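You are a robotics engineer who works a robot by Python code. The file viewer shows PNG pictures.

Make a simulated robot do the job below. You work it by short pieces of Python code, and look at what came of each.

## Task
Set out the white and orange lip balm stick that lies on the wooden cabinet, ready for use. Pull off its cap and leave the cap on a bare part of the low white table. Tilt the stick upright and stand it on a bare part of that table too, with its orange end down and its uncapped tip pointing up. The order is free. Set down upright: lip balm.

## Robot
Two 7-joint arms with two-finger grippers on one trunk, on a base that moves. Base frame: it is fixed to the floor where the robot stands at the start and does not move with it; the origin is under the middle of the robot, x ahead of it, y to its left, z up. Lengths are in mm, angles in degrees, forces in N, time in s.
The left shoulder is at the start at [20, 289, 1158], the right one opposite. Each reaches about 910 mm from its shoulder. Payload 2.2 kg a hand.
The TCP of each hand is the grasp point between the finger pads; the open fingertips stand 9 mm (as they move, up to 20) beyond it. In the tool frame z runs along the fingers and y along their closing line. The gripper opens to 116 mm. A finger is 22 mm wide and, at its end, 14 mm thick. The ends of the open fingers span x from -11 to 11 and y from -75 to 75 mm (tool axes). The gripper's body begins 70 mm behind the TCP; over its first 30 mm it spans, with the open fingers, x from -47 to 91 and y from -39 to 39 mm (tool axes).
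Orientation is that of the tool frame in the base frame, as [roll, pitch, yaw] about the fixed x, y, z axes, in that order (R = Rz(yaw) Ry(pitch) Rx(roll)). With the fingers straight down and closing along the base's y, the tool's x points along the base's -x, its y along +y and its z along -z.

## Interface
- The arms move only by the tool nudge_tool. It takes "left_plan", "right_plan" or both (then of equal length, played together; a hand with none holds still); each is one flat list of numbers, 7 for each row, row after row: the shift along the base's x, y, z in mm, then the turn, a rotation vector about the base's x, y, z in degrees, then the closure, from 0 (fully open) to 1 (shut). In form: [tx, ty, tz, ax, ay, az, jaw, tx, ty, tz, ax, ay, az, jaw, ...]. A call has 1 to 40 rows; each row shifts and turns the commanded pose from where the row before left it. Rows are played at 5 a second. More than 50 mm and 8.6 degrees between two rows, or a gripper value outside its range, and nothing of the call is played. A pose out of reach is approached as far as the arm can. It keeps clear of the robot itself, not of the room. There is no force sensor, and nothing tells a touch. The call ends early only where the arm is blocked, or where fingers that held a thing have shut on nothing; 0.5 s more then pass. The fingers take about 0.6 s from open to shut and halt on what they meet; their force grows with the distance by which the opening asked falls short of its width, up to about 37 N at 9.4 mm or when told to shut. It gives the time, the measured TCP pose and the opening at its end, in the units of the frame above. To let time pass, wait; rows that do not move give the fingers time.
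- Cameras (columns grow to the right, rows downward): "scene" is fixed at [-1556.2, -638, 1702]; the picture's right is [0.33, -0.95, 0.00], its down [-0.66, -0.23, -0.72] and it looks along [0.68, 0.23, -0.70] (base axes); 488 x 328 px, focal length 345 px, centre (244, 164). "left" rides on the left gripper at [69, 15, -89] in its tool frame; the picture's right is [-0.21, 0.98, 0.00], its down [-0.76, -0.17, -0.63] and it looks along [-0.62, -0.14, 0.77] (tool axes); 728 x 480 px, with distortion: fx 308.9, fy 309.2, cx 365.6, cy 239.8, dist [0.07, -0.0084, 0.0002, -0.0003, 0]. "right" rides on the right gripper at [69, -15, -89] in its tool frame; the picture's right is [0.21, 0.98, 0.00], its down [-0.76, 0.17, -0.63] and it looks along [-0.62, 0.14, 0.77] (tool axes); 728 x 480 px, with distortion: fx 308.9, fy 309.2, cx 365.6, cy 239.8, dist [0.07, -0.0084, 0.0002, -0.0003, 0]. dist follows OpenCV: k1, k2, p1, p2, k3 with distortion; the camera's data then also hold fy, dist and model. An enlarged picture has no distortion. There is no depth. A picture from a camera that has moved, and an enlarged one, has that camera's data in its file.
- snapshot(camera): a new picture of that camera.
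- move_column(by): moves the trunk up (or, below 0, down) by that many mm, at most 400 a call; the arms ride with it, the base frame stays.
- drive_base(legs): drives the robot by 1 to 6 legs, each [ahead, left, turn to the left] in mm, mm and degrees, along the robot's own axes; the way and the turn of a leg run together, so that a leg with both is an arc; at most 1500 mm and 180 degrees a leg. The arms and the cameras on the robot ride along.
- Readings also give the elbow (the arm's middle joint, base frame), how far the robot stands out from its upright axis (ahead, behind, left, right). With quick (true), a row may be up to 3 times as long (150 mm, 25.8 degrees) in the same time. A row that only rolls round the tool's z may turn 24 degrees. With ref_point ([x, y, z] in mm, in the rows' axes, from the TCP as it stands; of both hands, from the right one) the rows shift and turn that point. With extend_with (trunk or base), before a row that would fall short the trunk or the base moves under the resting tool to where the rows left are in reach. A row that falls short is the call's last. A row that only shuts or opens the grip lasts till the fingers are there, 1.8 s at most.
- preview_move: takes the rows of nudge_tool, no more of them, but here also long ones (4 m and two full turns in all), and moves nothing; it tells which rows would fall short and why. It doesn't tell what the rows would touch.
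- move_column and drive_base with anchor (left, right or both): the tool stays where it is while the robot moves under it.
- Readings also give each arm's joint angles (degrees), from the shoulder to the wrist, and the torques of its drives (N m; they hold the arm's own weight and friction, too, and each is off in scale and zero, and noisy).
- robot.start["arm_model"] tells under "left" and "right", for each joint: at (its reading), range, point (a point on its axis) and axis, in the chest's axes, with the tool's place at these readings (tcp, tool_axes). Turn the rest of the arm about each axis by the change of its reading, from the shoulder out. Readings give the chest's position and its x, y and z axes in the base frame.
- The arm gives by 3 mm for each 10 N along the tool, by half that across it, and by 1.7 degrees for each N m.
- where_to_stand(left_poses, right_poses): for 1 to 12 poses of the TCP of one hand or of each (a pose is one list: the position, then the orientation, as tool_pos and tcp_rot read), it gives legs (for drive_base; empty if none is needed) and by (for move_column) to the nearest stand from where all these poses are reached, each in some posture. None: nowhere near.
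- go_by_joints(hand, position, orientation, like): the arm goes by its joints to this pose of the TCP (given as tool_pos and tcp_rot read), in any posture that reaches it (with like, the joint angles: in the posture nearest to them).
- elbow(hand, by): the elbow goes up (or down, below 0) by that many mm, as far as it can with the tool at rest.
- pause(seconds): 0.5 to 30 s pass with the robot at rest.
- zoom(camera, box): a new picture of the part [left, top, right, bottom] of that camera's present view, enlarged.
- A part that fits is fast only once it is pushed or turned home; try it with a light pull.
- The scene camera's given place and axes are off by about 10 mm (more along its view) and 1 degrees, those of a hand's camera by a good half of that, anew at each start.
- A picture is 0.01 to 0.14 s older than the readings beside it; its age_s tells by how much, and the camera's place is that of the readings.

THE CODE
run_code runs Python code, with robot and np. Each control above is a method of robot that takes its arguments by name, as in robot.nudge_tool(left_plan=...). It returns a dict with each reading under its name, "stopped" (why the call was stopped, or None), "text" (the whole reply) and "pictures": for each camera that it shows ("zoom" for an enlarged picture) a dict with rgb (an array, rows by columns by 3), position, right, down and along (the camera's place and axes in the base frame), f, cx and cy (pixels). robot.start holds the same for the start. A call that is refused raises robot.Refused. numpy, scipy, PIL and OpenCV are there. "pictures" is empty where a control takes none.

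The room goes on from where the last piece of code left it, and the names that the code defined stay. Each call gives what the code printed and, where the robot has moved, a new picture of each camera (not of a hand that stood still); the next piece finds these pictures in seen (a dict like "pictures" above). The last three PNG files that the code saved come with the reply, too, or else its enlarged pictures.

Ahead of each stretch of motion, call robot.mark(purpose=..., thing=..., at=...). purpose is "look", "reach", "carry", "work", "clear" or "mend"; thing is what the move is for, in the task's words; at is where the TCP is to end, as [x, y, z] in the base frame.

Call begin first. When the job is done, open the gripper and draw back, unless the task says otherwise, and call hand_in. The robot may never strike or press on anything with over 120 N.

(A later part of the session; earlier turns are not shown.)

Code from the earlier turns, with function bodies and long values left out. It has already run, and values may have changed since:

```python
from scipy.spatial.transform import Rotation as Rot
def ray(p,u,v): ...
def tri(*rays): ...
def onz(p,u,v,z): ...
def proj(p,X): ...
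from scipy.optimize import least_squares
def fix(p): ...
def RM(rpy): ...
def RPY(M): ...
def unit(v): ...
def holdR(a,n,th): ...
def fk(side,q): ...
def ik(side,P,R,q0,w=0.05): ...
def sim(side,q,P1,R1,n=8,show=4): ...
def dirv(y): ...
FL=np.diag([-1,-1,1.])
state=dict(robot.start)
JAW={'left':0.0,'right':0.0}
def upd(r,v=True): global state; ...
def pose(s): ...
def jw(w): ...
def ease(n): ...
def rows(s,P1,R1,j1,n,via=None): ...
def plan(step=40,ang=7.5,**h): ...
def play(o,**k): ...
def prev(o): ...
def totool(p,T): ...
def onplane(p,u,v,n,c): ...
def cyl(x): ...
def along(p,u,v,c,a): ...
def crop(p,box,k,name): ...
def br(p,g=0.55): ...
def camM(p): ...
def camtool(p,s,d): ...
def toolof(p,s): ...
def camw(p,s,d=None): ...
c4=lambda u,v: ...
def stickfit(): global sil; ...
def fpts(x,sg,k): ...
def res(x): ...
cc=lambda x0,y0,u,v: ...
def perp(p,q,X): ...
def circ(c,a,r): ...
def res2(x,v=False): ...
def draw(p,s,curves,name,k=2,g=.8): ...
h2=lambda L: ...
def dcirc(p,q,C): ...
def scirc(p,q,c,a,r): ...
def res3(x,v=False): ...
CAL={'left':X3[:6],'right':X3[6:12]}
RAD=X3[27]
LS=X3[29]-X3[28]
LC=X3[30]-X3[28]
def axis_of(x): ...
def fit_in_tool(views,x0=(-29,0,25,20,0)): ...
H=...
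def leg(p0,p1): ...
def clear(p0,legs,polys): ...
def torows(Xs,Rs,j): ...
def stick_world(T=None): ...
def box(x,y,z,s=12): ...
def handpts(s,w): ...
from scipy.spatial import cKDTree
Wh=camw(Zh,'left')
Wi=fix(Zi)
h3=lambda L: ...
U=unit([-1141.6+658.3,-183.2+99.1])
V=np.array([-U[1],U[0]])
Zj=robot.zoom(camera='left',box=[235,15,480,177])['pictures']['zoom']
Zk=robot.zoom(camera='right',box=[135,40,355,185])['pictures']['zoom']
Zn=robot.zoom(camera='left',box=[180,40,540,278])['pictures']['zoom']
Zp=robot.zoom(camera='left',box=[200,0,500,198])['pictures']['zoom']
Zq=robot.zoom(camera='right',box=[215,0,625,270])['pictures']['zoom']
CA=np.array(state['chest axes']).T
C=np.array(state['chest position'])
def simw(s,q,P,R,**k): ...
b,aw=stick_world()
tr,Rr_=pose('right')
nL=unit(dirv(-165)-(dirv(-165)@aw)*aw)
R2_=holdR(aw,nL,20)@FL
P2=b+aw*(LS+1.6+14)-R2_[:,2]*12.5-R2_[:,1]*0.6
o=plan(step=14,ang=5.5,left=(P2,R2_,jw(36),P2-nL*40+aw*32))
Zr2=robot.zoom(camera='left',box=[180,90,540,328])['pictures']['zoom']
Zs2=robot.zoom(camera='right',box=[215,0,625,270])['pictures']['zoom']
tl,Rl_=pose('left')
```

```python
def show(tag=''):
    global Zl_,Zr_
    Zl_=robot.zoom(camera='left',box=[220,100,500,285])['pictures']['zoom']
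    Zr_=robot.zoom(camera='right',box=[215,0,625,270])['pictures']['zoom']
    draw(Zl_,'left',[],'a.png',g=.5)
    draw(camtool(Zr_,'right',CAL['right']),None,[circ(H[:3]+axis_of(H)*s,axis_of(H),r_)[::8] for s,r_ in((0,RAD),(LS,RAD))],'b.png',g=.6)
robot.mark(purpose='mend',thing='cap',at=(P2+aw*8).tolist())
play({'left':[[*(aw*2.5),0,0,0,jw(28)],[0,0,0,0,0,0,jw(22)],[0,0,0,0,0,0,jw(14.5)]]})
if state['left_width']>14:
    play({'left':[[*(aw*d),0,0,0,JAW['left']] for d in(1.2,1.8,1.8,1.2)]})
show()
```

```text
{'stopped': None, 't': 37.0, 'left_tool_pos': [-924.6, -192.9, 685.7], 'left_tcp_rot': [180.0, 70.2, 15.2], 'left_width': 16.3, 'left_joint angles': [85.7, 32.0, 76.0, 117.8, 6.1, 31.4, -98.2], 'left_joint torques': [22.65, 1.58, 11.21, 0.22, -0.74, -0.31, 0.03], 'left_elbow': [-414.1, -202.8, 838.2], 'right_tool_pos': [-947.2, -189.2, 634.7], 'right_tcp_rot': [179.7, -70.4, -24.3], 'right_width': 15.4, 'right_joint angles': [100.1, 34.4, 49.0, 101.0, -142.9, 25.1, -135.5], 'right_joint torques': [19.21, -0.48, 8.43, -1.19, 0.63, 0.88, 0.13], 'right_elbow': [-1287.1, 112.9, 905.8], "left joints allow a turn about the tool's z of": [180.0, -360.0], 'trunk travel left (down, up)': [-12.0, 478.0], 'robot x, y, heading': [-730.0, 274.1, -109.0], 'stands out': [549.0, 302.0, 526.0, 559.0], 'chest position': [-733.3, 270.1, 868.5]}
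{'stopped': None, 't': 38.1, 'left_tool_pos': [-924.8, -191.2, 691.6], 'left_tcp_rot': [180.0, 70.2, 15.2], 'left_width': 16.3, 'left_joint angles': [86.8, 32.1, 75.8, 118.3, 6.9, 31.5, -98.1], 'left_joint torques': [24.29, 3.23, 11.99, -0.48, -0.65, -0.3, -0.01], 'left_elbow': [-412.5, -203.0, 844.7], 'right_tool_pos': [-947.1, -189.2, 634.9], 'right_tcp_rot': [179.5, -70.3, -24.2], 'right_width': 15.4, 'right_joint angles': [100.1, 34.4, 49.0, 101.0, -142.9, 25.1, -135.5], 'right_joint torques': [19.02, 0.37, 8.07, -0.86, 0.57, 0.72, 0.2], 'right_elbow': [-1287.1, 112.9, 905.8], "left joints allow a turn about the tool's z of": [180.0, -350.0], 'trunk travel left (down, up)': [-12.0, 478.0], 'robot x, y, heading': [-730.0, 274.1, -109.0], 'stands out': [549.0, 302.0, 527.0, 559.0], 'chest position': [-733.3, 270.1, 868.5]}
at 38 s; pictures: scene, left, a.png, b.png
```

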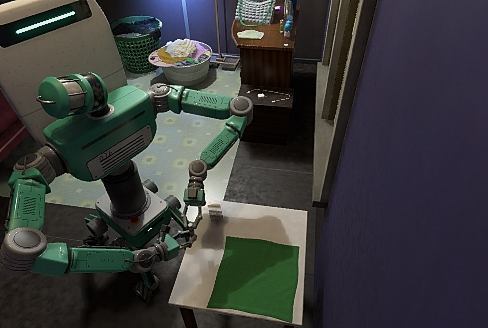

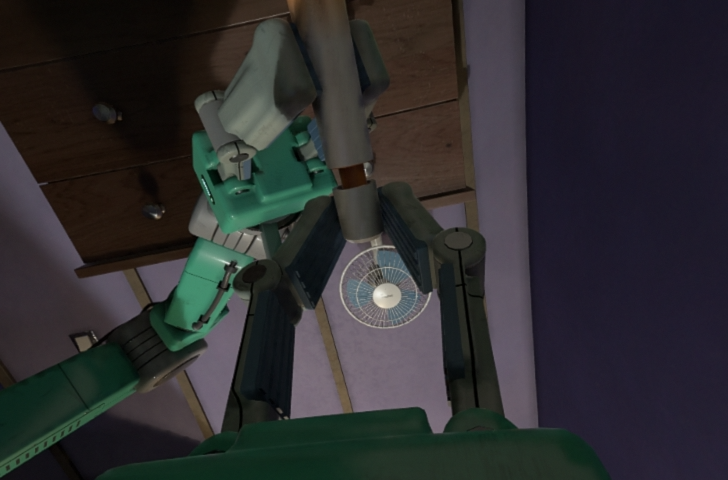

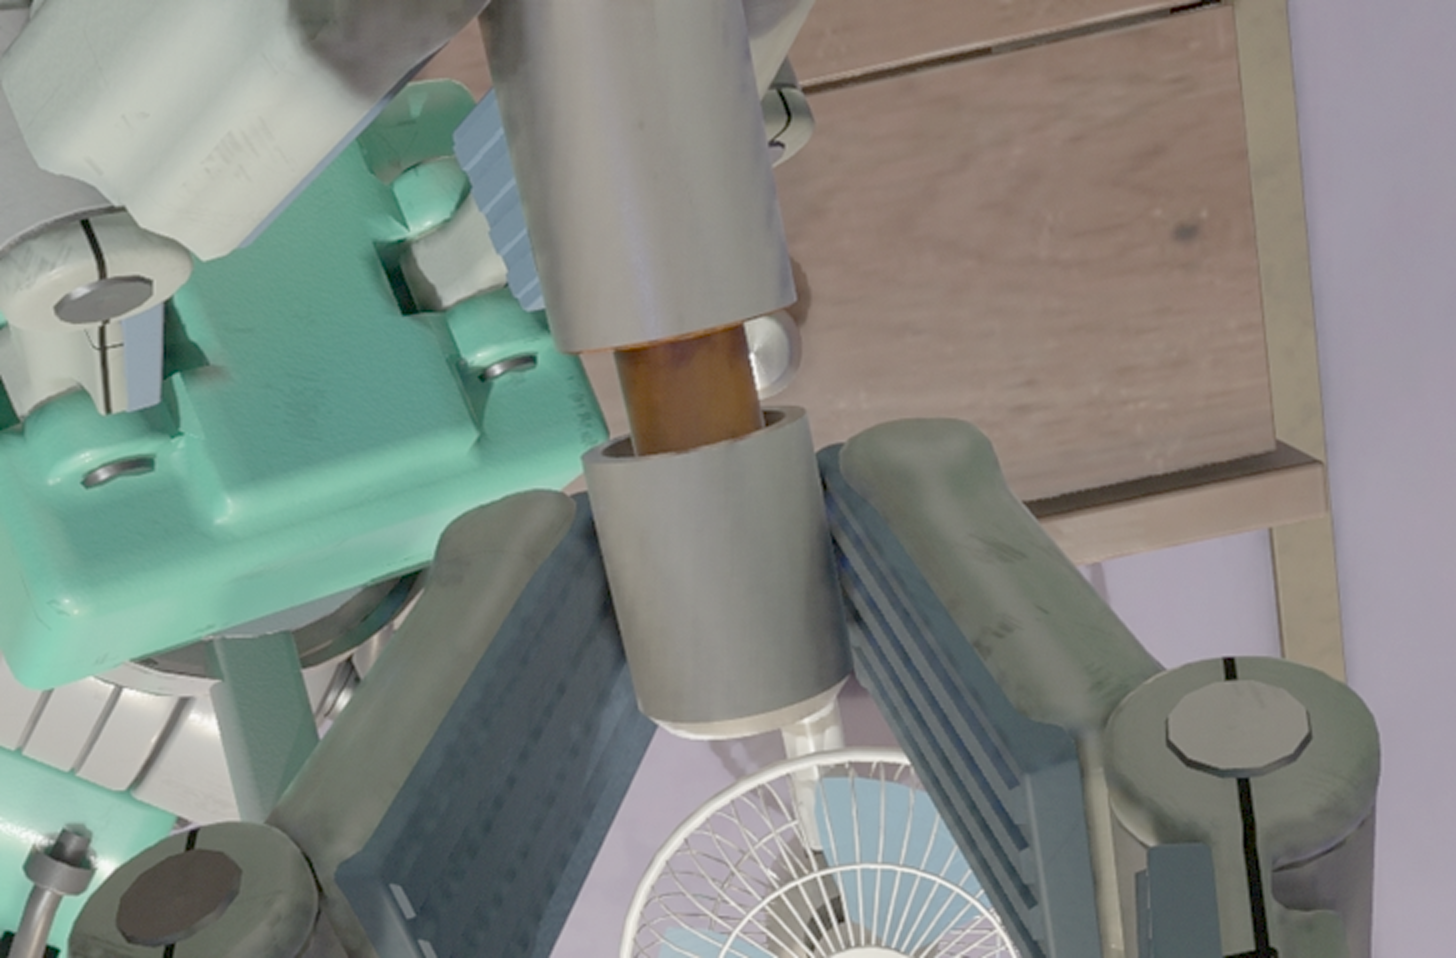

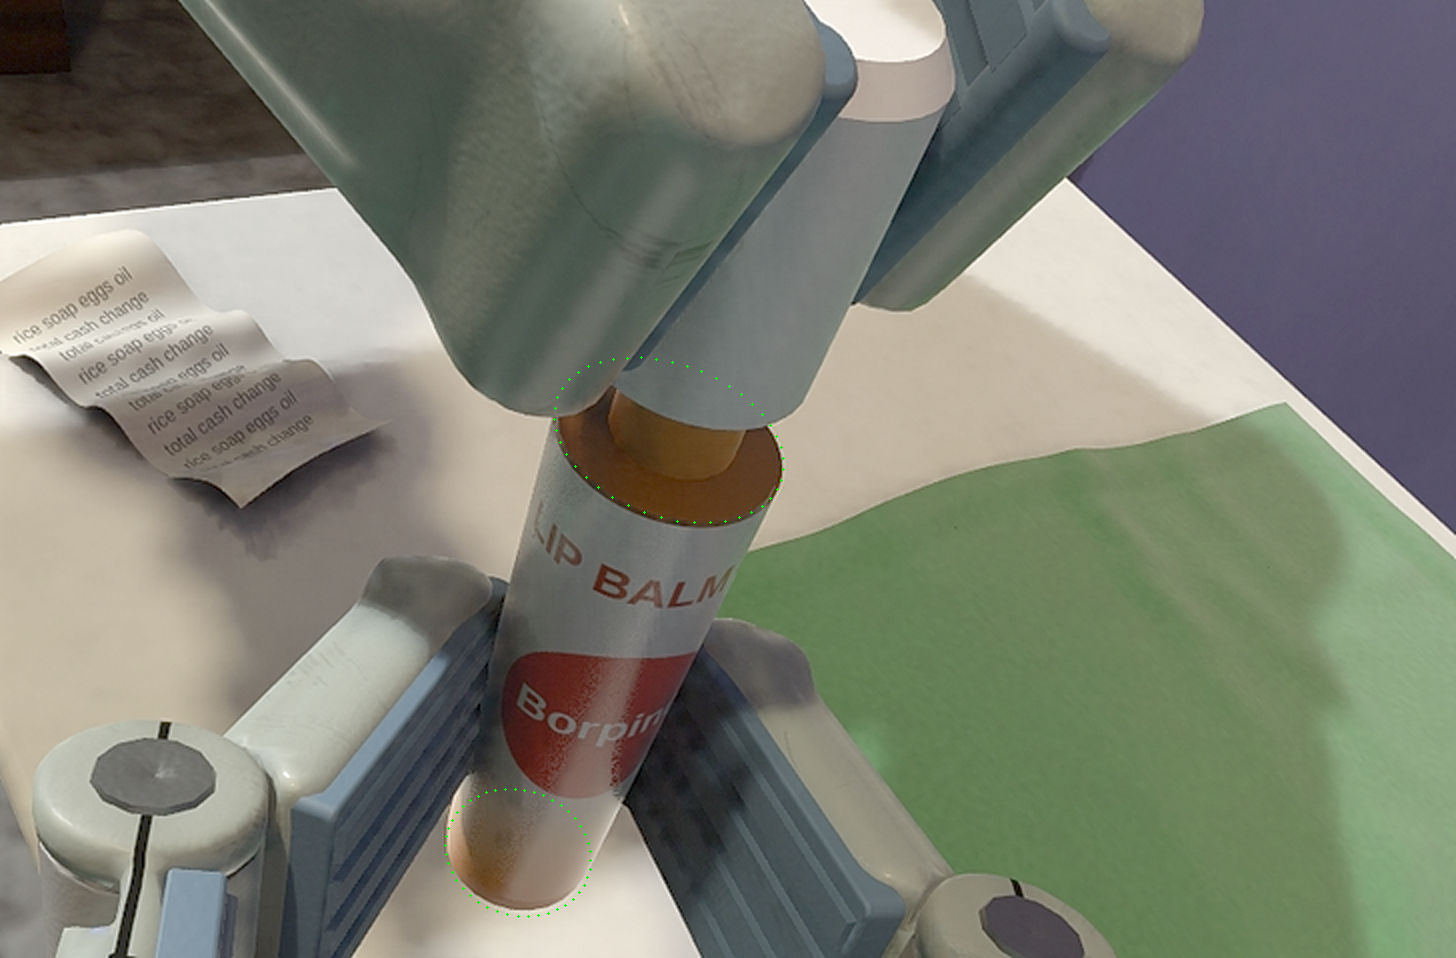

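```python
Zl0,Zr0=Zl_,Zr_
robot.mark(purpose='work',thing='cap',at=(pose('left')[0]+aw*22).tolist())
play({'left':[[*(aw*d),0,0,0,JAW['left']] for d in(3,5,6,5,3)]})
show()
```

```text
{'stopped': None, 't': 40.1, 'left_tool_pos': [-924.6, -191.0, 714.2], 'left_tcp_rot': [180.0, 70.2, 15.2], 'left_width': 16.3, 'left_joint angles': [89.9, 32.3, 76.1, 119.2, 10.8, 31.7, -99.0], 'left_joint torques': [23.07, 2.33, 11.97, -0.3, -0.61, -0.21, 0.02], 'left_elbow': [-414.0, -201.1, 862.6], 'right_tool_pos': [-947.2, -189.2, 634.9], 'right_tcp_rot': [179.6, -70.3, -24.3], 'right_width': 15.4, 'right_joint angles': [100.0, 34.4, 49.1, 100.9, -142.9, 25.1, -135.5], 'right_joint torques': [19.53, -0.6, 7.78, -0.72, 0.57, 0.82, 0.13], 'right_elbow': [-1287.1, 112.9, 905.8], "left joints allow a turn about the tool's z of": [180.0, -350.0], 'trunk travel left (down, up)': [-12.0, 478.0], 'robot x, y, heading': [-730.0, 274.1, -109.0], 'stands out': [549.0, 302.0, 528.0, 559.0], 'chest position': [-731.7, 269.1, 868.5]}
at 40 s; pictures: scene, left, a.png, b.png
```

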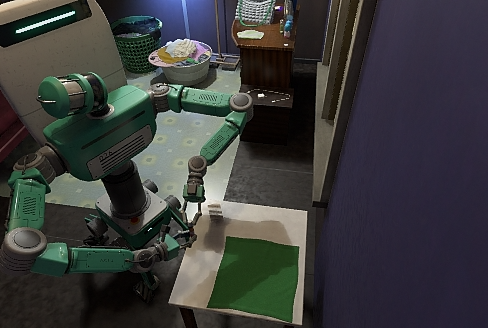

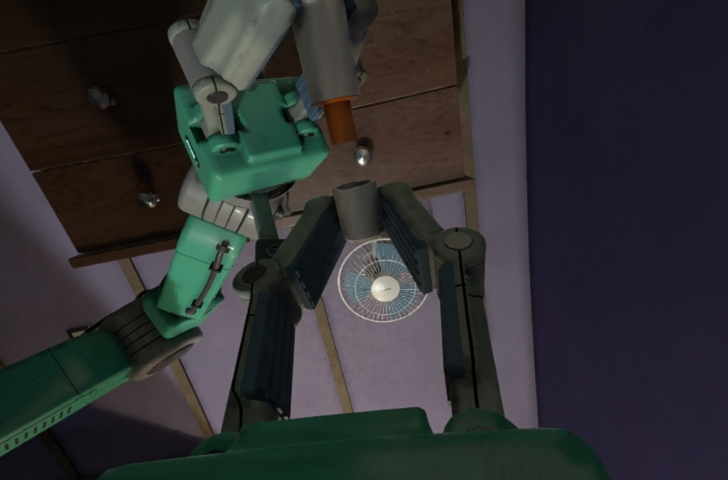

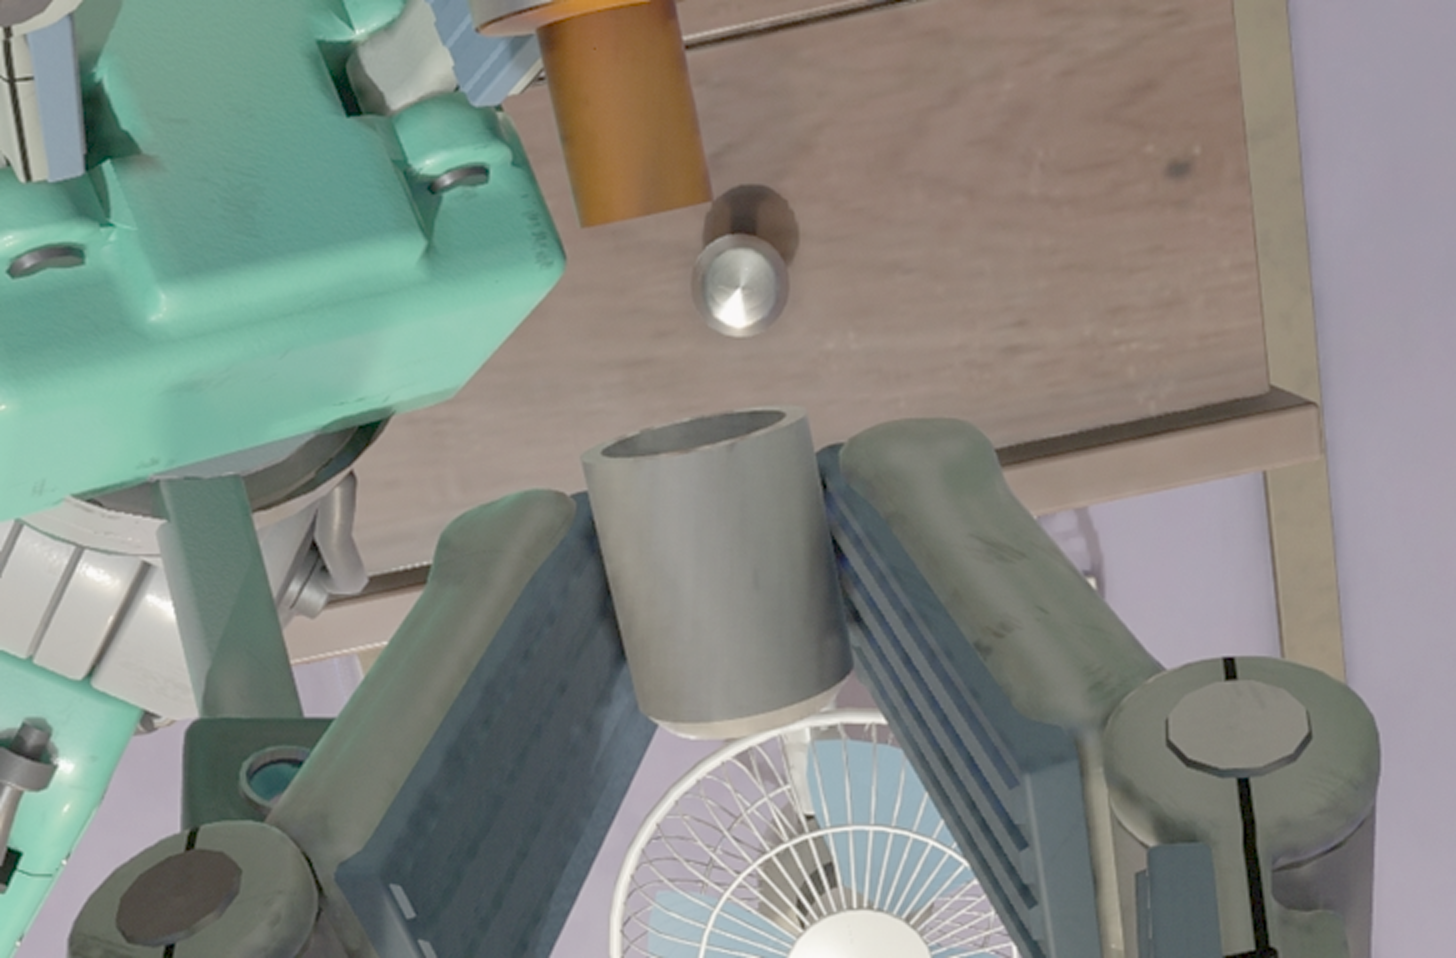

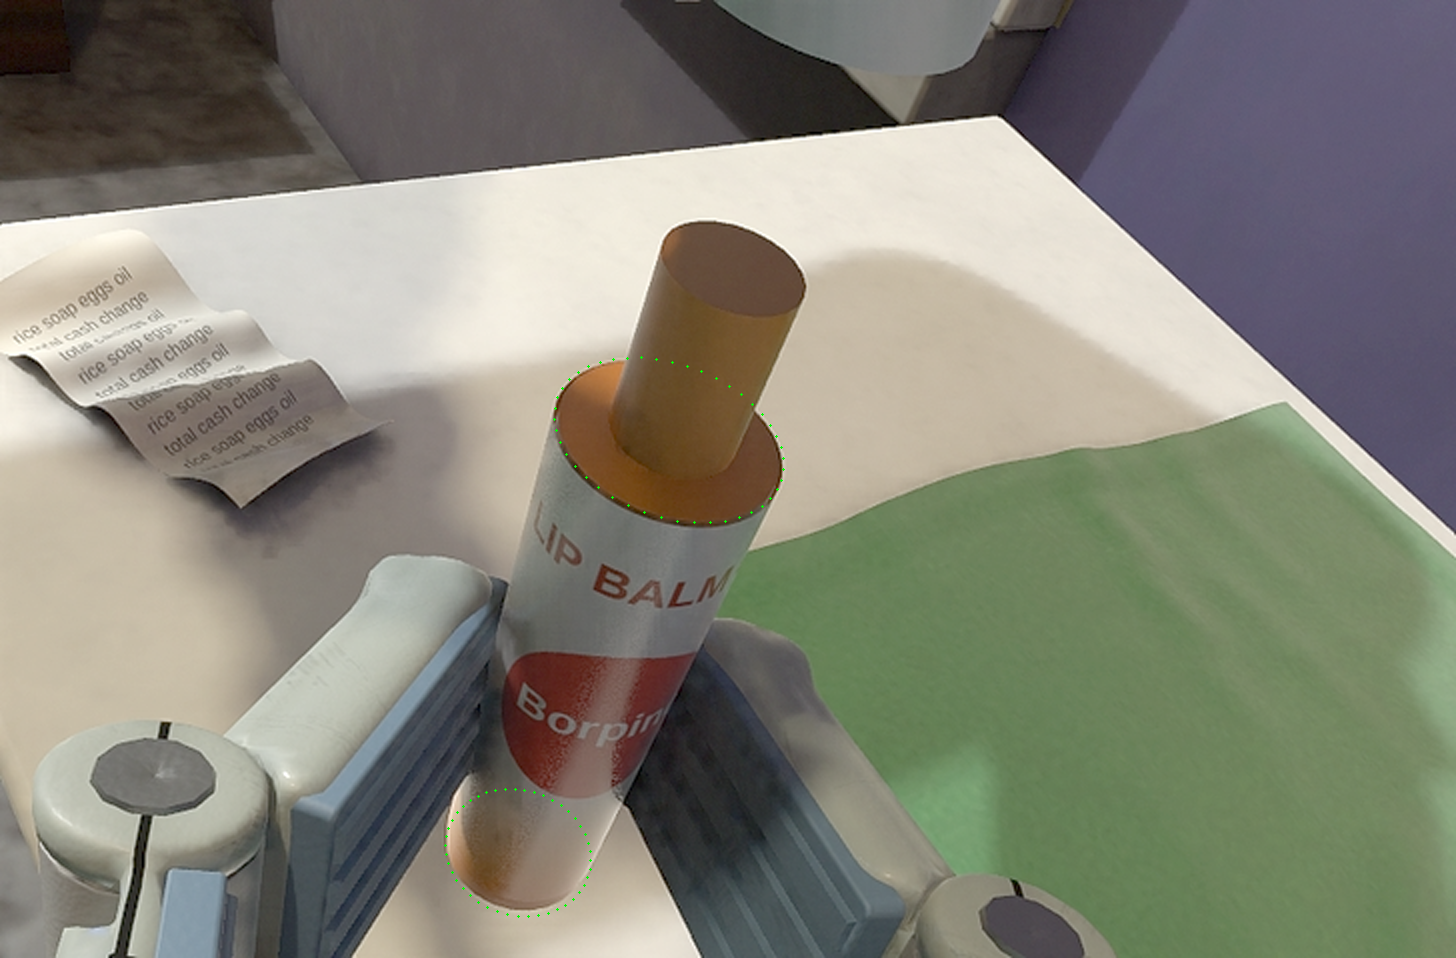

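```python
Wc=camtool(Zl_,'left',CAL['left'])
Wr0=totool(camw(Zr0,'right'),toolof(Zl0,'left'))
def fcap(x):
    c=x[:3];a=axis_of(x);rc=x[5];out=[]
    for q in h2([(583,462),(637,705),(805,410),(852,668)]):
        o,d=ray(Wc,*q);out.append(abs((c-o)@unit(np.cross(d,a)))-rc)
    for q in h2([(610,464),(660,458),(700,449),(745,437),(785,423),(770,405),(700,417),(640,434)]): out.append(scirc(Wc,q,c,a,rc))
    for q in h2([(660,719),(700,724),(760,713),(820,692)]): out.append(scirc(Wc,q,c+a*x[6],a,rc))
    out+=[(rc-8.8)*1,(x[6]-20.3)*.3]
    W=dict(Wr0);W['position']=W['position']+x[7:10];out+=list(x[7:10]*.1)
    for q in h2([(800,410),(870,270),(950,100)]):
        o,d=ray(W,*q);out.append(abs((c-o)@unit(np.cross(d,a)))-rc)
    for q in h2([(625,392),(680,421),(740,430),(785,420)]): out.append(scirc(W,q,c,a,rc))
    for q in h2([(840,119),(890,123),(930,115)]): out.append(scirc(W,q,c+a*x[6],a,rc))
    return out
r=least_squares(fcap,[14,0,14,170,0,8.8,20.3,0,0,0]);HC=r.x;print(HC,np.abs(r.fun).max())
Wk=camw(Zk,'right');Wq=camw(Zq,'right');Wj=camw(Zj,'left');Wn=camw(Zn,'left');Wp=camw(Zp,'left')
one=lambda u,v:h2([(u,v)])[0]
TP={'cornerA':[(Wh,(440,195)),(Wk,(160,216))],'cornerB':[(Wh,(1376,582)),(Wq,(1000,117))],
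'paper1':[(Wh,(495,330)),(Wk,(437,324))],'paper3':[(Wh,(516,487)),(Wk,(957,696))],'paper4':[(Wh,(658,496)),(Wk,(1238,534))],
'cloth2':[(Wh,(425,809)),(Wj,(1142,545)),(Wn,(1042,358)),(Wp,(1127,492))]}
for k,v in TP.items():
    X,e=tri(*[ray(W,*one(*q)) for W,q in v]);print(k,X,np.round(e,1))
print('cloth3',tri(ray(Wq,*one(1285,402)),ray(Wi,*h3([(1281,534)])[0])))
Zt_=robot.zoom(camera='right',box=[400,20,728,236])['pictures']['zoom']
Zu=robot.zoom(camera='scene',box=[160,190,320,328])['pictures']['zoom'];draw(Zu,None,[],'c.png',k=3,g=.8)
```

```text
[ 13.5  -0.3  15.2 160.2   0.5   8.7  18.7   2.6   2.5  -1.2] 1.58666562617315
cornerA [-656.9  -98.6  497.9] [1. 1.]
cornerB [-576.4 -565.8  498.8] [3.9 3.9]
paper1 [-694.9 -136.1  506.7] [0.8 0.8]
paper3 [-777.5 -191.5  506.5] [0.8 0.8]
paper4 [-747.6 -239.8  504.5] [1.3 1.3]
cloth2 [-1129.8  -327.3   495.7] [0.6 0.8 1.5 1.1]
cloth3 (array([-770.3, -574. ,  508.5]), [0.33173533248653764, 0.33173533248670733])
at 40 s; pictures: c.png
```

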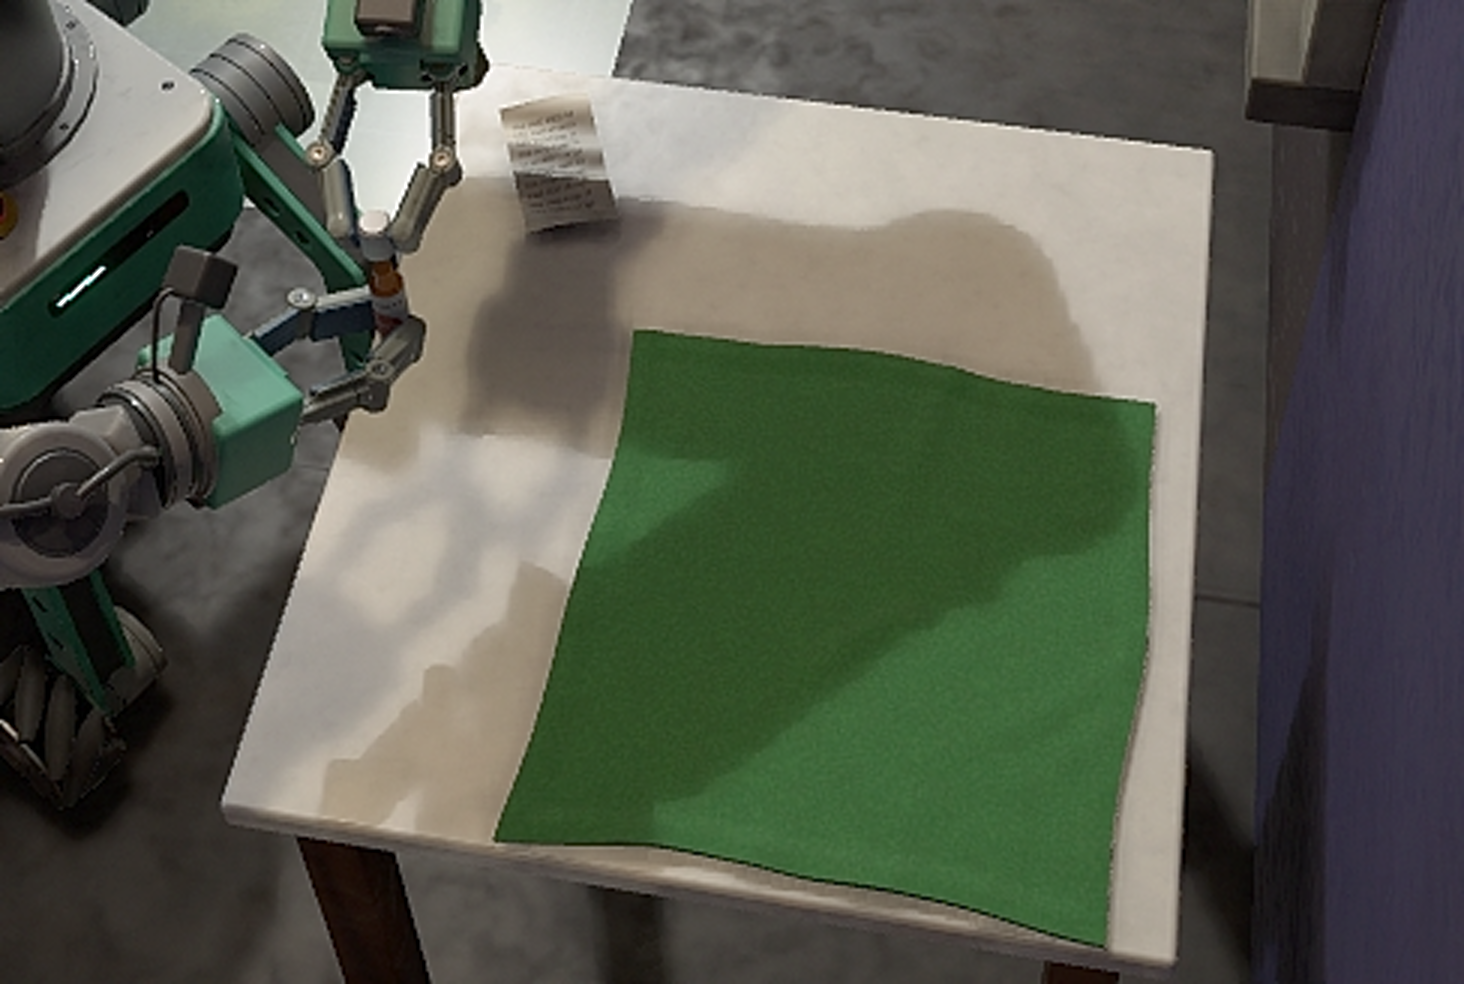

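```python
def ecirc(p,q,c,a,r):
    o,d=ray(p,*q);Cc=circ(c,a,r)-o;Cc=Cc-np.outer(Cc@d,d);A0,B0=Cc[:-1],Cc[1:];E=B0-A0
    t=np.clip(-(A0*E).sum(1)/np.maximum((E*E).sum(1),1e-12),0,1);D=np.linalg.norm(A0+E*t[:,None],axis=1);i=D.argmin()
    return D[i]*np.sign(np.cross(A0[i],B0[i])@d*(a@d))
scirc=ecirc
for t0 in(160,170,178):
    r=least_squares(fcap,[14,0,14,t0,0,8.8,20.3,0,0,0],diff_step=1e-4);print(r.x,np.abs(r.fun).max().round(2),r.cost.round(3))
HC=r.x
draw(Wc,None,[circ(HC[:3]+axis_of(HC)*s,axis_of(HC),HC[5])[::8] for s in(0,HC[6])],'a.png',g=.5)
```

```text
[ 15.1  -0.2  15.6 159.9  -0.    8.7  20.2   0.4  -1.2   0.3] 0.21 0.109
[ 15.1  -0.2  15.6 159.9  -0.    8.7  20.2   0.4  -1.2   0.3] 0.21 0.109
[ 15.1  -0.2  15.6 159.9  -0.    8.7  20.2   0.4  -1.2   0.3] 0.21 0.109
at 40 s; pictures: a.png
```

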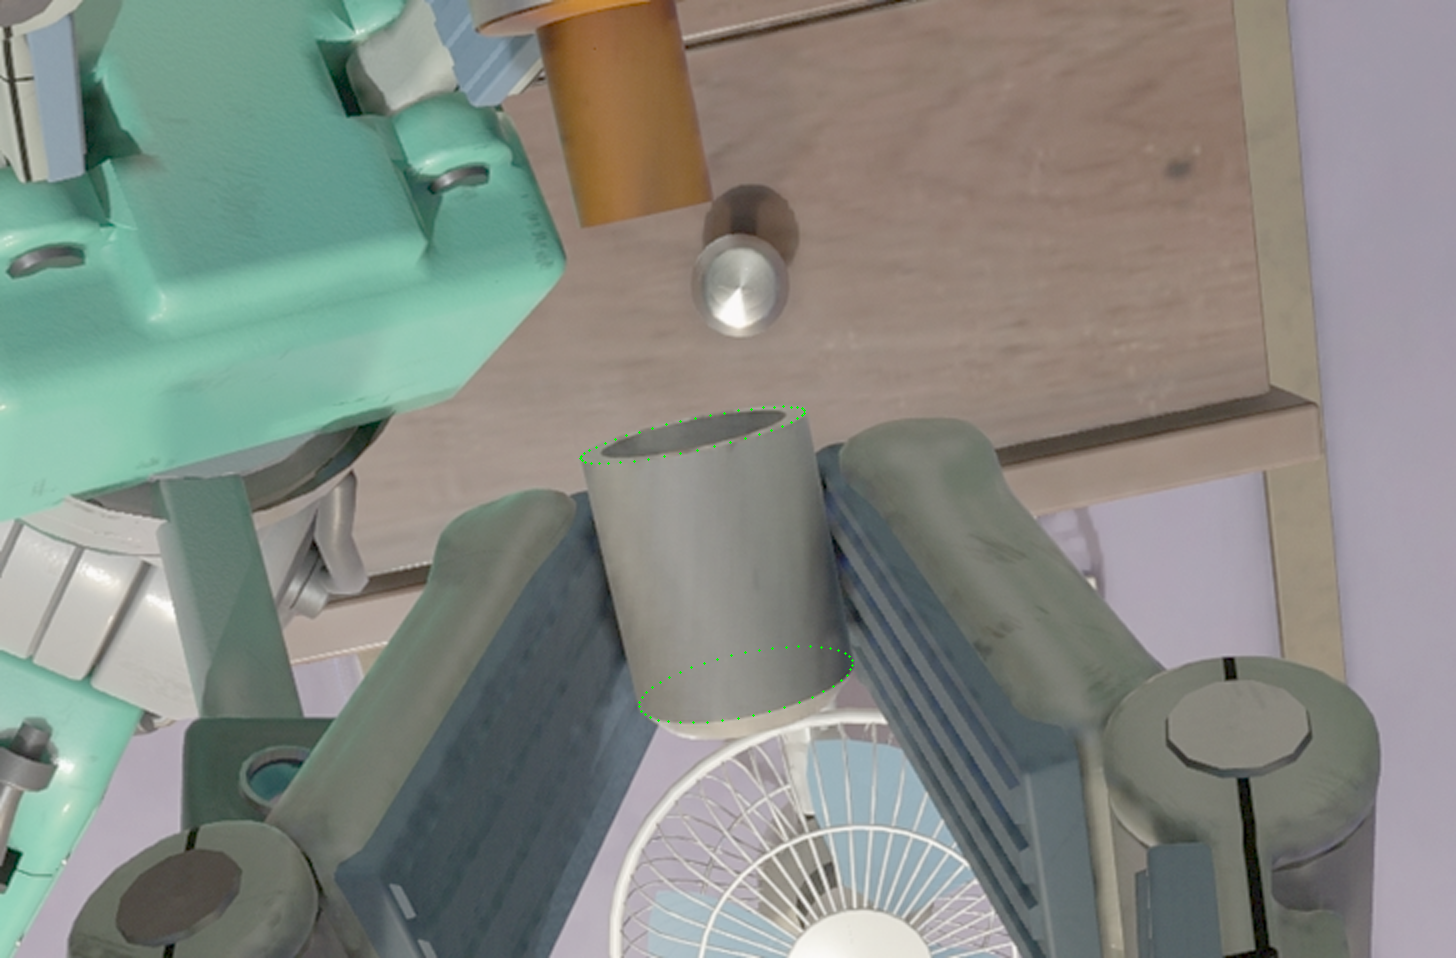

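```python
A_=np.array([-657.,-98.6]);ZT=497.5
def align(R,a_tool):
    a=R@a_tool;v=np.cross(a,[0,0,1]);return Rot.from_rotvec(v).as_matrix()@R
tl,Rl_=pose('left');tr,Rr_=pose('right')
RlP=align(Rot.from_rotvec([0,0,-5],degrees=True).as_matrix()@Rl_,axis_of(HC));RrP=align(Rr_,axis_of(H))
capXY=A_+U*55+V*215;stXY=A_+U*290+V*70
PlH=np.r_[capXY,ZT+14]-RlP@HC[:3];PrH=np.r_[stXY,ZT+14]-RrP@H[:3]
o=plan(step=36,left=(PlH,RlP,None,PlH+[12,0,215]),right=(PrH,RrP,None));print(len(o['left']),PlH,PrH)
def tabdist(W):
    d=W[:,:2]-A_;q=np.c_[d@U-247,d@V-237,W[:,2]-(ZT-12)];return np.linalg.norm(np.maximum(np.abs(q)-[249,239,12],0),axis=1).min()
cur={'left':[tl,Rl_],'right':[tr,Rr_]};cl=[]
for i in range(len(o['left'])):
    W={}
    for s in cur:
        cur[s]=[cur[s][0]+o[s][i,:3],Rot.from_rotvec(o[s][i,3:6],degrees=True).as_matrix()@cur[s][1]];W[s]=handpts(s,16)@cur[s][1].T+cur[s][0]
    body=handpts('left',16)[:,2]<-69
    cl.append((tabdist(W['left'][body]),tabdist(W['right']),cKDTree(W['left']).query(W['right'])[0].min()))
print(np.array(cl).T,tabdist(W['left'][body]-[0,0,14]))
if prev(o).startswith('every') and np.array(cl).min()>12:
    robot.mark(purpose='carry',thing='cap and lip balm stick',at=(PlH-[0,0,14]).tolist());play(o)
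```

```text
17 [-665.  -318.4  531.1] [-943.9 -211.1  547.3]
[[156.7 158.3 159.5 159.3 156.5 151.1 143.  132.2 119.  104.9  90.2  75.2
   61.4  53.2  47.6  42.5  37.5]
 [114.9 111.8 107.4 101.9  95.4  88.9  82.5  76.   69.6  63.1  56.6  50.1
   43.7  38.1  33.8  30.6  28.7]
 [ 45.   62.1  78.9 100.5 127.1 152.4 175.1 194.8 211.4 224.8 234.5 240.7
  244.4 245.9 246.2 246.  245.8]] 32.27871159643593
every row is in reach
{'stopped': None, 't': 44.6, 'left_tool_pos': [-663.9, -319.8, 530.6], 'left_tcp_rot': [-179.4, 70.2, 10.9], 'left_width': 16.3, 'left_joint angles': [66.1, 60.9, 78.6, 96.2, 9.9, -20.4, -125.2], 'left_joint torques': [20.31, 6.27, 10.73, 0.52, 0.26, -0.73, 0.08], 'left_elbow': [-238.7, -116.0, 779.7], 'right_tool_pos': [-946.6, -210.4, 546.1], 'right_tcp_rot': [-179.1, -70.7, -25.3], 'right_width': 15.4, 'right_joint angles': [88.1, 28.8, 50.1, 87.6, -142.7, 30.4, -140.3], 'right_joint torques': [20.01, 0.93, 7.59, -0.42, 0.51, 0.88, 0.17], 'right_elbow': [-1267.2, 88.0, 837.5], "left joints allow a turn about the tool's z of": [100.0, -340.0], "right joints allow a turn about the tool's z of": [330.0, -40.0], 'trunk travel left (down, up)': [-12.0, 478.0], 'robot x, y, heading': [-730.0, 274.1, -109.0], 'stands out': [568.0, 303.0, 667.0, 526.0], 'chest position': [-730.0, 270.3, 867.6]}
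at 45 s; pictures: scene, right, left
```

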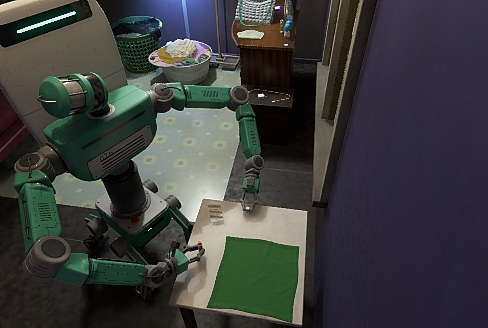

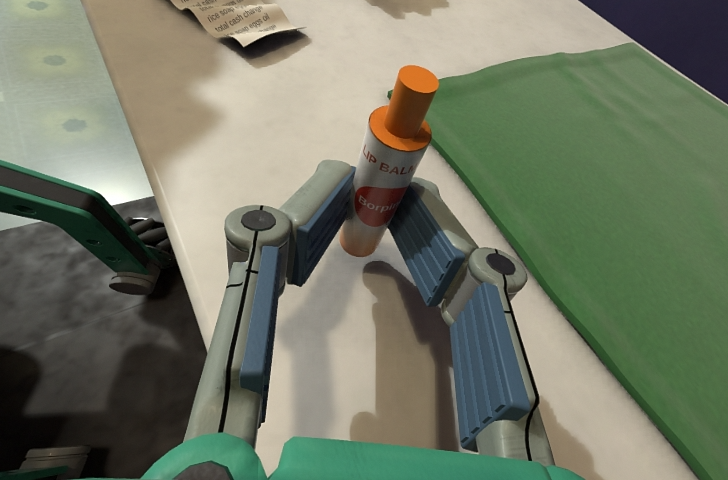

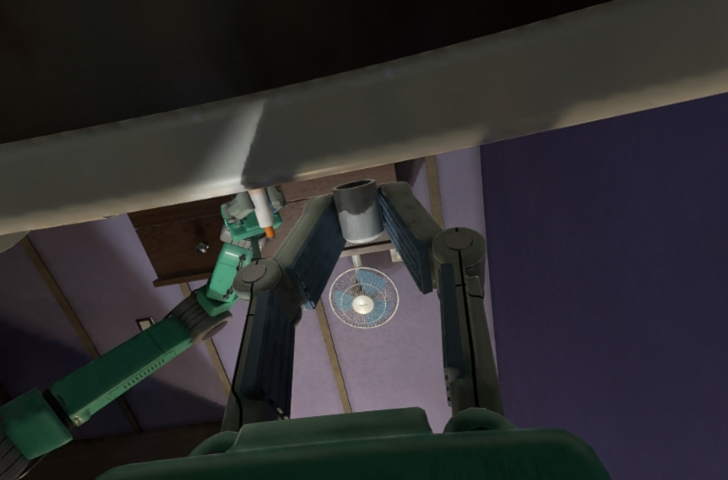

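```python
L8=seen['left'];R8=seen['right']
Zv=robot.zoom(camera='left',box=[180,50,500,260])['pictures']['zoom'];draw(Zv,'left',[],'a.png',g=.5)
Zw=robot.zoom(camera='right',box=[160,0,660,330])['pictures']['zoom'];draw(Zw,'right',[],'b.png',g=.8)
Zx=robot.zoom(camera='scene',box=[175,190,280,270])['pictures']['zoom'];draw(Zx,None,[],'c.png',k=3,g=.8)
print(toolof(Zv,'left')[0],toolof(Zw,'right')[0],RPY(toolof(Zw,'right')[1]),camw(Zv,'left')['position'])
print(stick_world(toolof(Zw,'right'))[0],stick_world(toolof(Zw,'right'))[1].round(3).tolist())
```

```text
[-664.6 -319.   530. ] [-946.2 -211.   547.3] [-179.4  -70.6  -25.2] [-550.1 -315.8  492.5]
[-932.9 -217.3  511.5] [-0.002, 0.001, 1.0]
at 45 s; pictures: a.png, b.png, c.png
```

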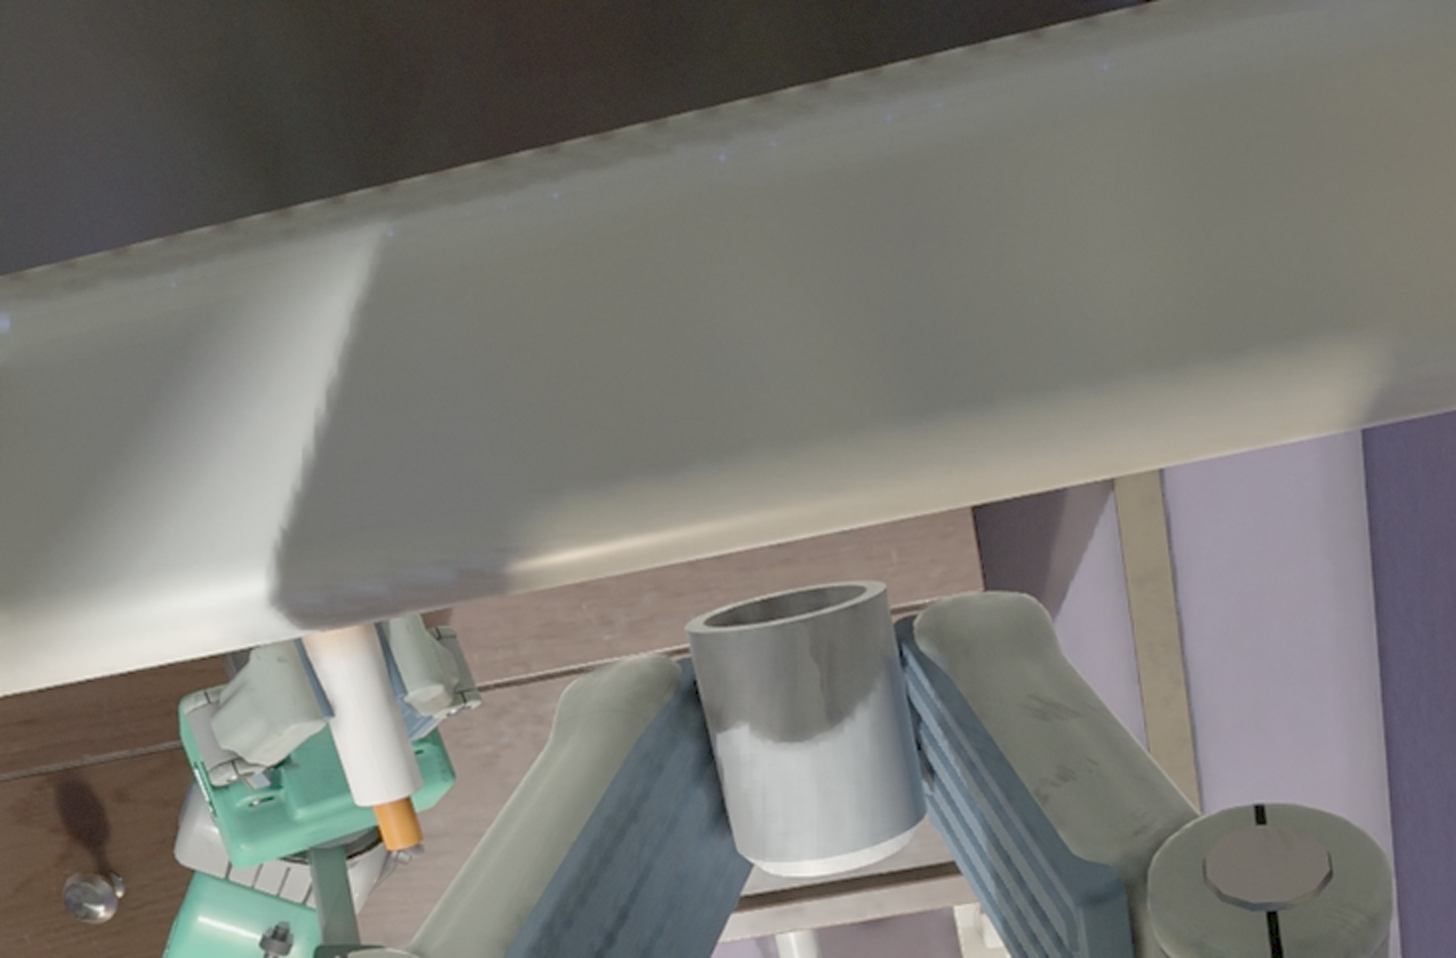

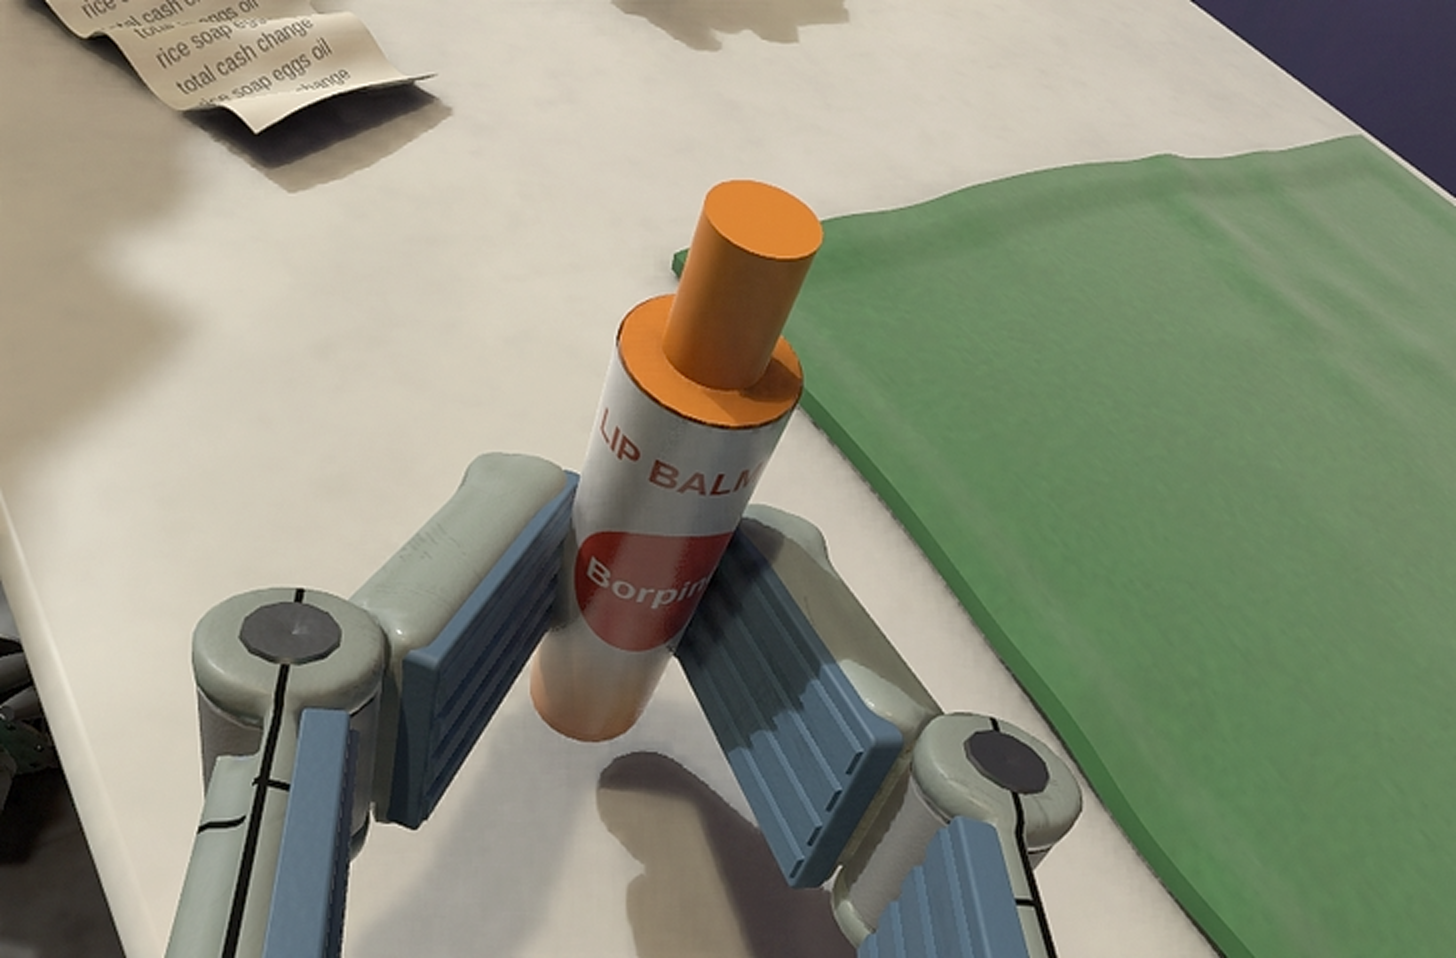

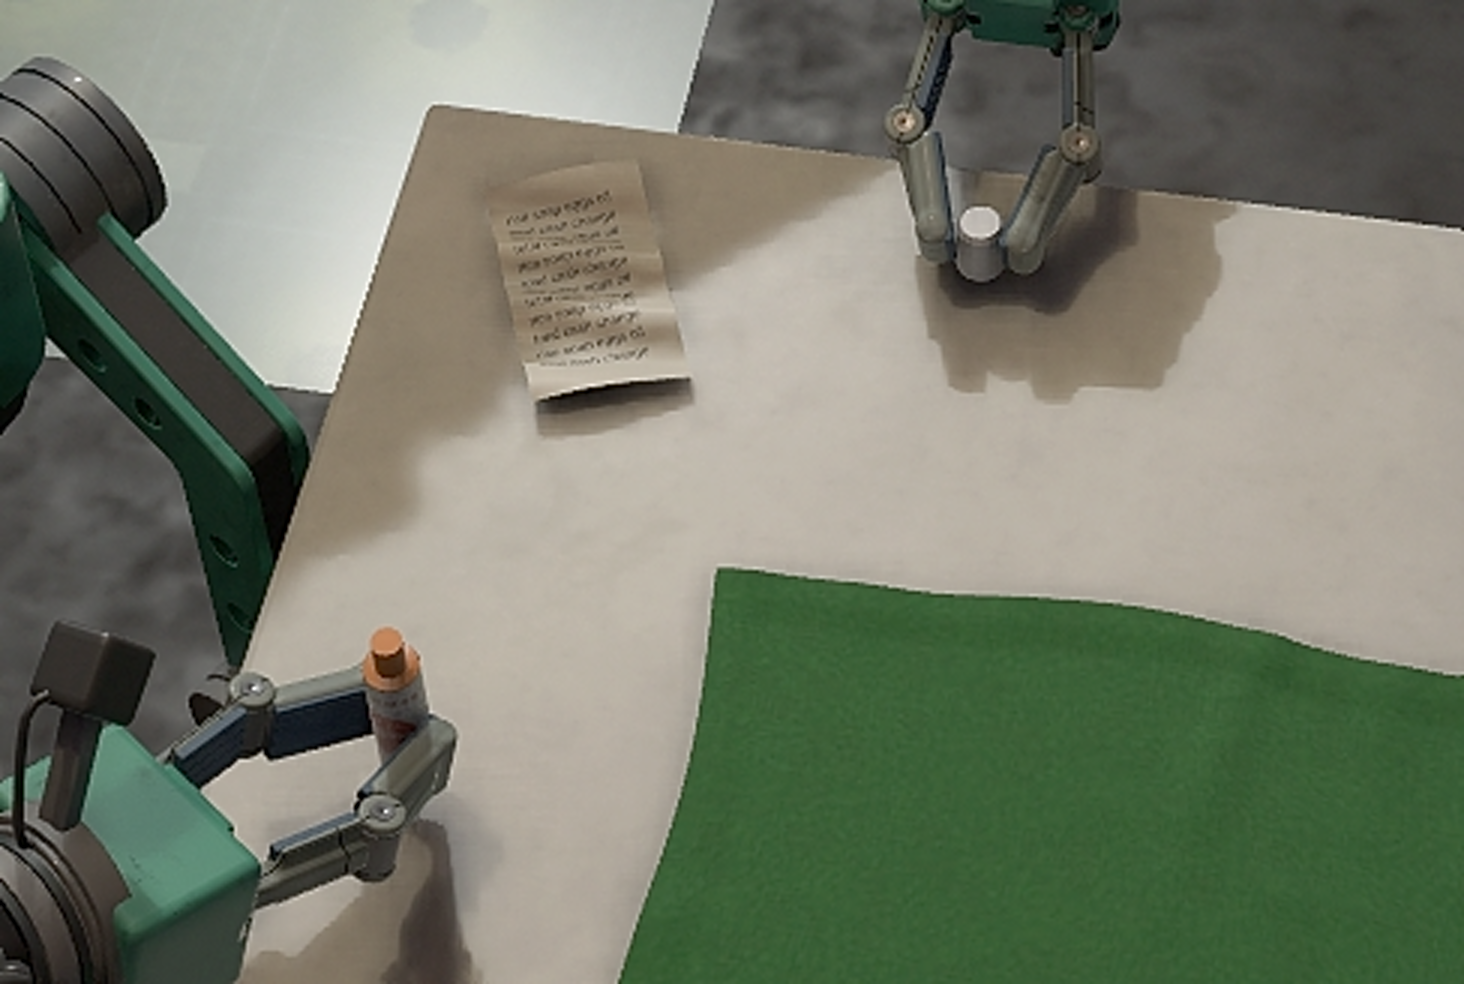

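```python
Wv=camw(Zv,'left');Ww=camw(Zw,'right');U3=np.r_[U,0]
for q in[(0,696),(700,561),(1456,411),(700,109)]: print(onplane(Wv,*one(*q),U3,U@A_+2))
t_,R_=toolof(Zv,'left');print('rim',t_+R_@HC[:3],(R_@axis_of(HC)).round(3).tolist())
for k,v in {'paper3':[(Ww,(255,133)),(Wk,(957,696))],'paper4':[(Ww,(439,74)),(Wk,(1238,534))],'shadow':[(Ww,(453,112)),(Wk,(1263,592))],'shadow2':[(Ww,(291,192)),(Wk,(1008,780))],'cloth1':[(Ww,(672,256)),(Wh,(641,587))]}.items():
    X,e=tri(*[ray(W,*one(*q)) for W,q in v]);print(k,X,np.round(e,1))
b,aw=stick_world(toolof(Zw,'right'))
print('shoulder seen from left',along(Wv,*one(388,796),b,aw),LS)
n_=unit(np.cross(ray(Wv,*one(337,630))[1],ray(Wv,*one(405,846))[1]));print('lean seen from left',np.degrees(np.arcsin(n_[2])))
```

```text
[-627.8 -277.8  499.7]
[-621.4 -314.9  499.8]
[-615.3 -350.1  499.8]
[-620.6 -319.3  480.7]
rim [-674.1 -320.4  510.5] [0.007, -0.0, 1.0]
paper3 [-777.1 -192.5  506.7] [0.2 0.2]
paper4 [-746.5 -241.7  504.5] [0.4 0.4]
shadow [-753.  -244.2  498.7] [0.2 0.2]
shadow2 [-785.1 -197.9  498. ] [0.3 0.3]
cloth1 [-819.6 -278.1  502.2] [1.9 1.9]
shoulder seen from left 63.522437542023404 64.64667501096721
lean seen from left -0.040646209211194786
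at 45 s; pictures: none, as the robot has not moved
```

```python
fr=np.array([.22,.32,.24,.14,.08])
play({'left':[[0,0,-11.2*f,0,0,0,JAW['left']] for f in fr],'right':[[0,0,-12.8*f,0,0,0,1.0] for f in fr]})
Zv2=robot.zoom(camera='left',box=[180,90,500,300])['pictures']['zoom'];draw(Zv2,'left',[],'a.png',g=.5)
Zw2=robot.zoom(camera='right',box=[270,180,480,318])['pictures']['zoom'];draw(camtool(Zw2,'right',CAL['right']),None,[circ(H[:3]+axis_of(H)*1,axis_of(H),RAD)[::8]],'b.png',g=.8)
Zx2=robot.zoom(camera='scene',box=[175,190,280,270])['pictures']['zoom'];draw(Zx2,None,[],'c.png',k=3,g=.8)
print(toolof(Zv2,'left')[0],toolof(Zw2,'right')[0],RPY(toolof(Zw2,'right')[1]))
```

```text
{'stopped': None, 't': 46.0, 'left_tool_pos': [-664.6, -319.6, 519.9], 'left_tcp_rot': [-179.4, 70.4, 10.9], 'left_width': 16.3, 'left_joint angles': [65.7, 60.0, 77.5, 95.0, 13.3, -21.1, -129.0], 'left_joint torques': [19.02, 6.01, 9.68, 0.36, 0.17, -0.93, -0.06], 'left_elbow': [-243.0, -115.9, 774.4], 'right_tool_pos': [-943.6, -210.7, 535.3], 'right_tcp_rot': [-179.1, -70.7, -25.3], 'right_width': 15.4, 'right_joint angles': [86.6, 28.1, 50.2, 86.0, -142.6, 31.0, -141.1], 'right_joint torques': [19.91, 0.22, 7.23, -0.34, 0.57, 0.72, 0.17], 'right_elbow': [-1259.9, 88.1, 829.8], "left joints allow a turn about the tool's z of": [100.0, -340.0], "right joints allow a turn about the tool's z of": [330.0, -40.0], 'trunk travel left (down, up)': [-12.0, 478.0], 'robot x, y, heading': [-730.0, 274.1, -109.0], 'stands out': [568.0, 303.0, 664.0, 523.0], 'chest position': [-730.0, 270.4, 867.5]}
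[-665.1 -318.9  519.5] [-945.1 -208.8  535.3] [-179.6  -70.5  -25. ]
at 46 s; pictures: scene, right, left, a.png, b.png, c.png
```

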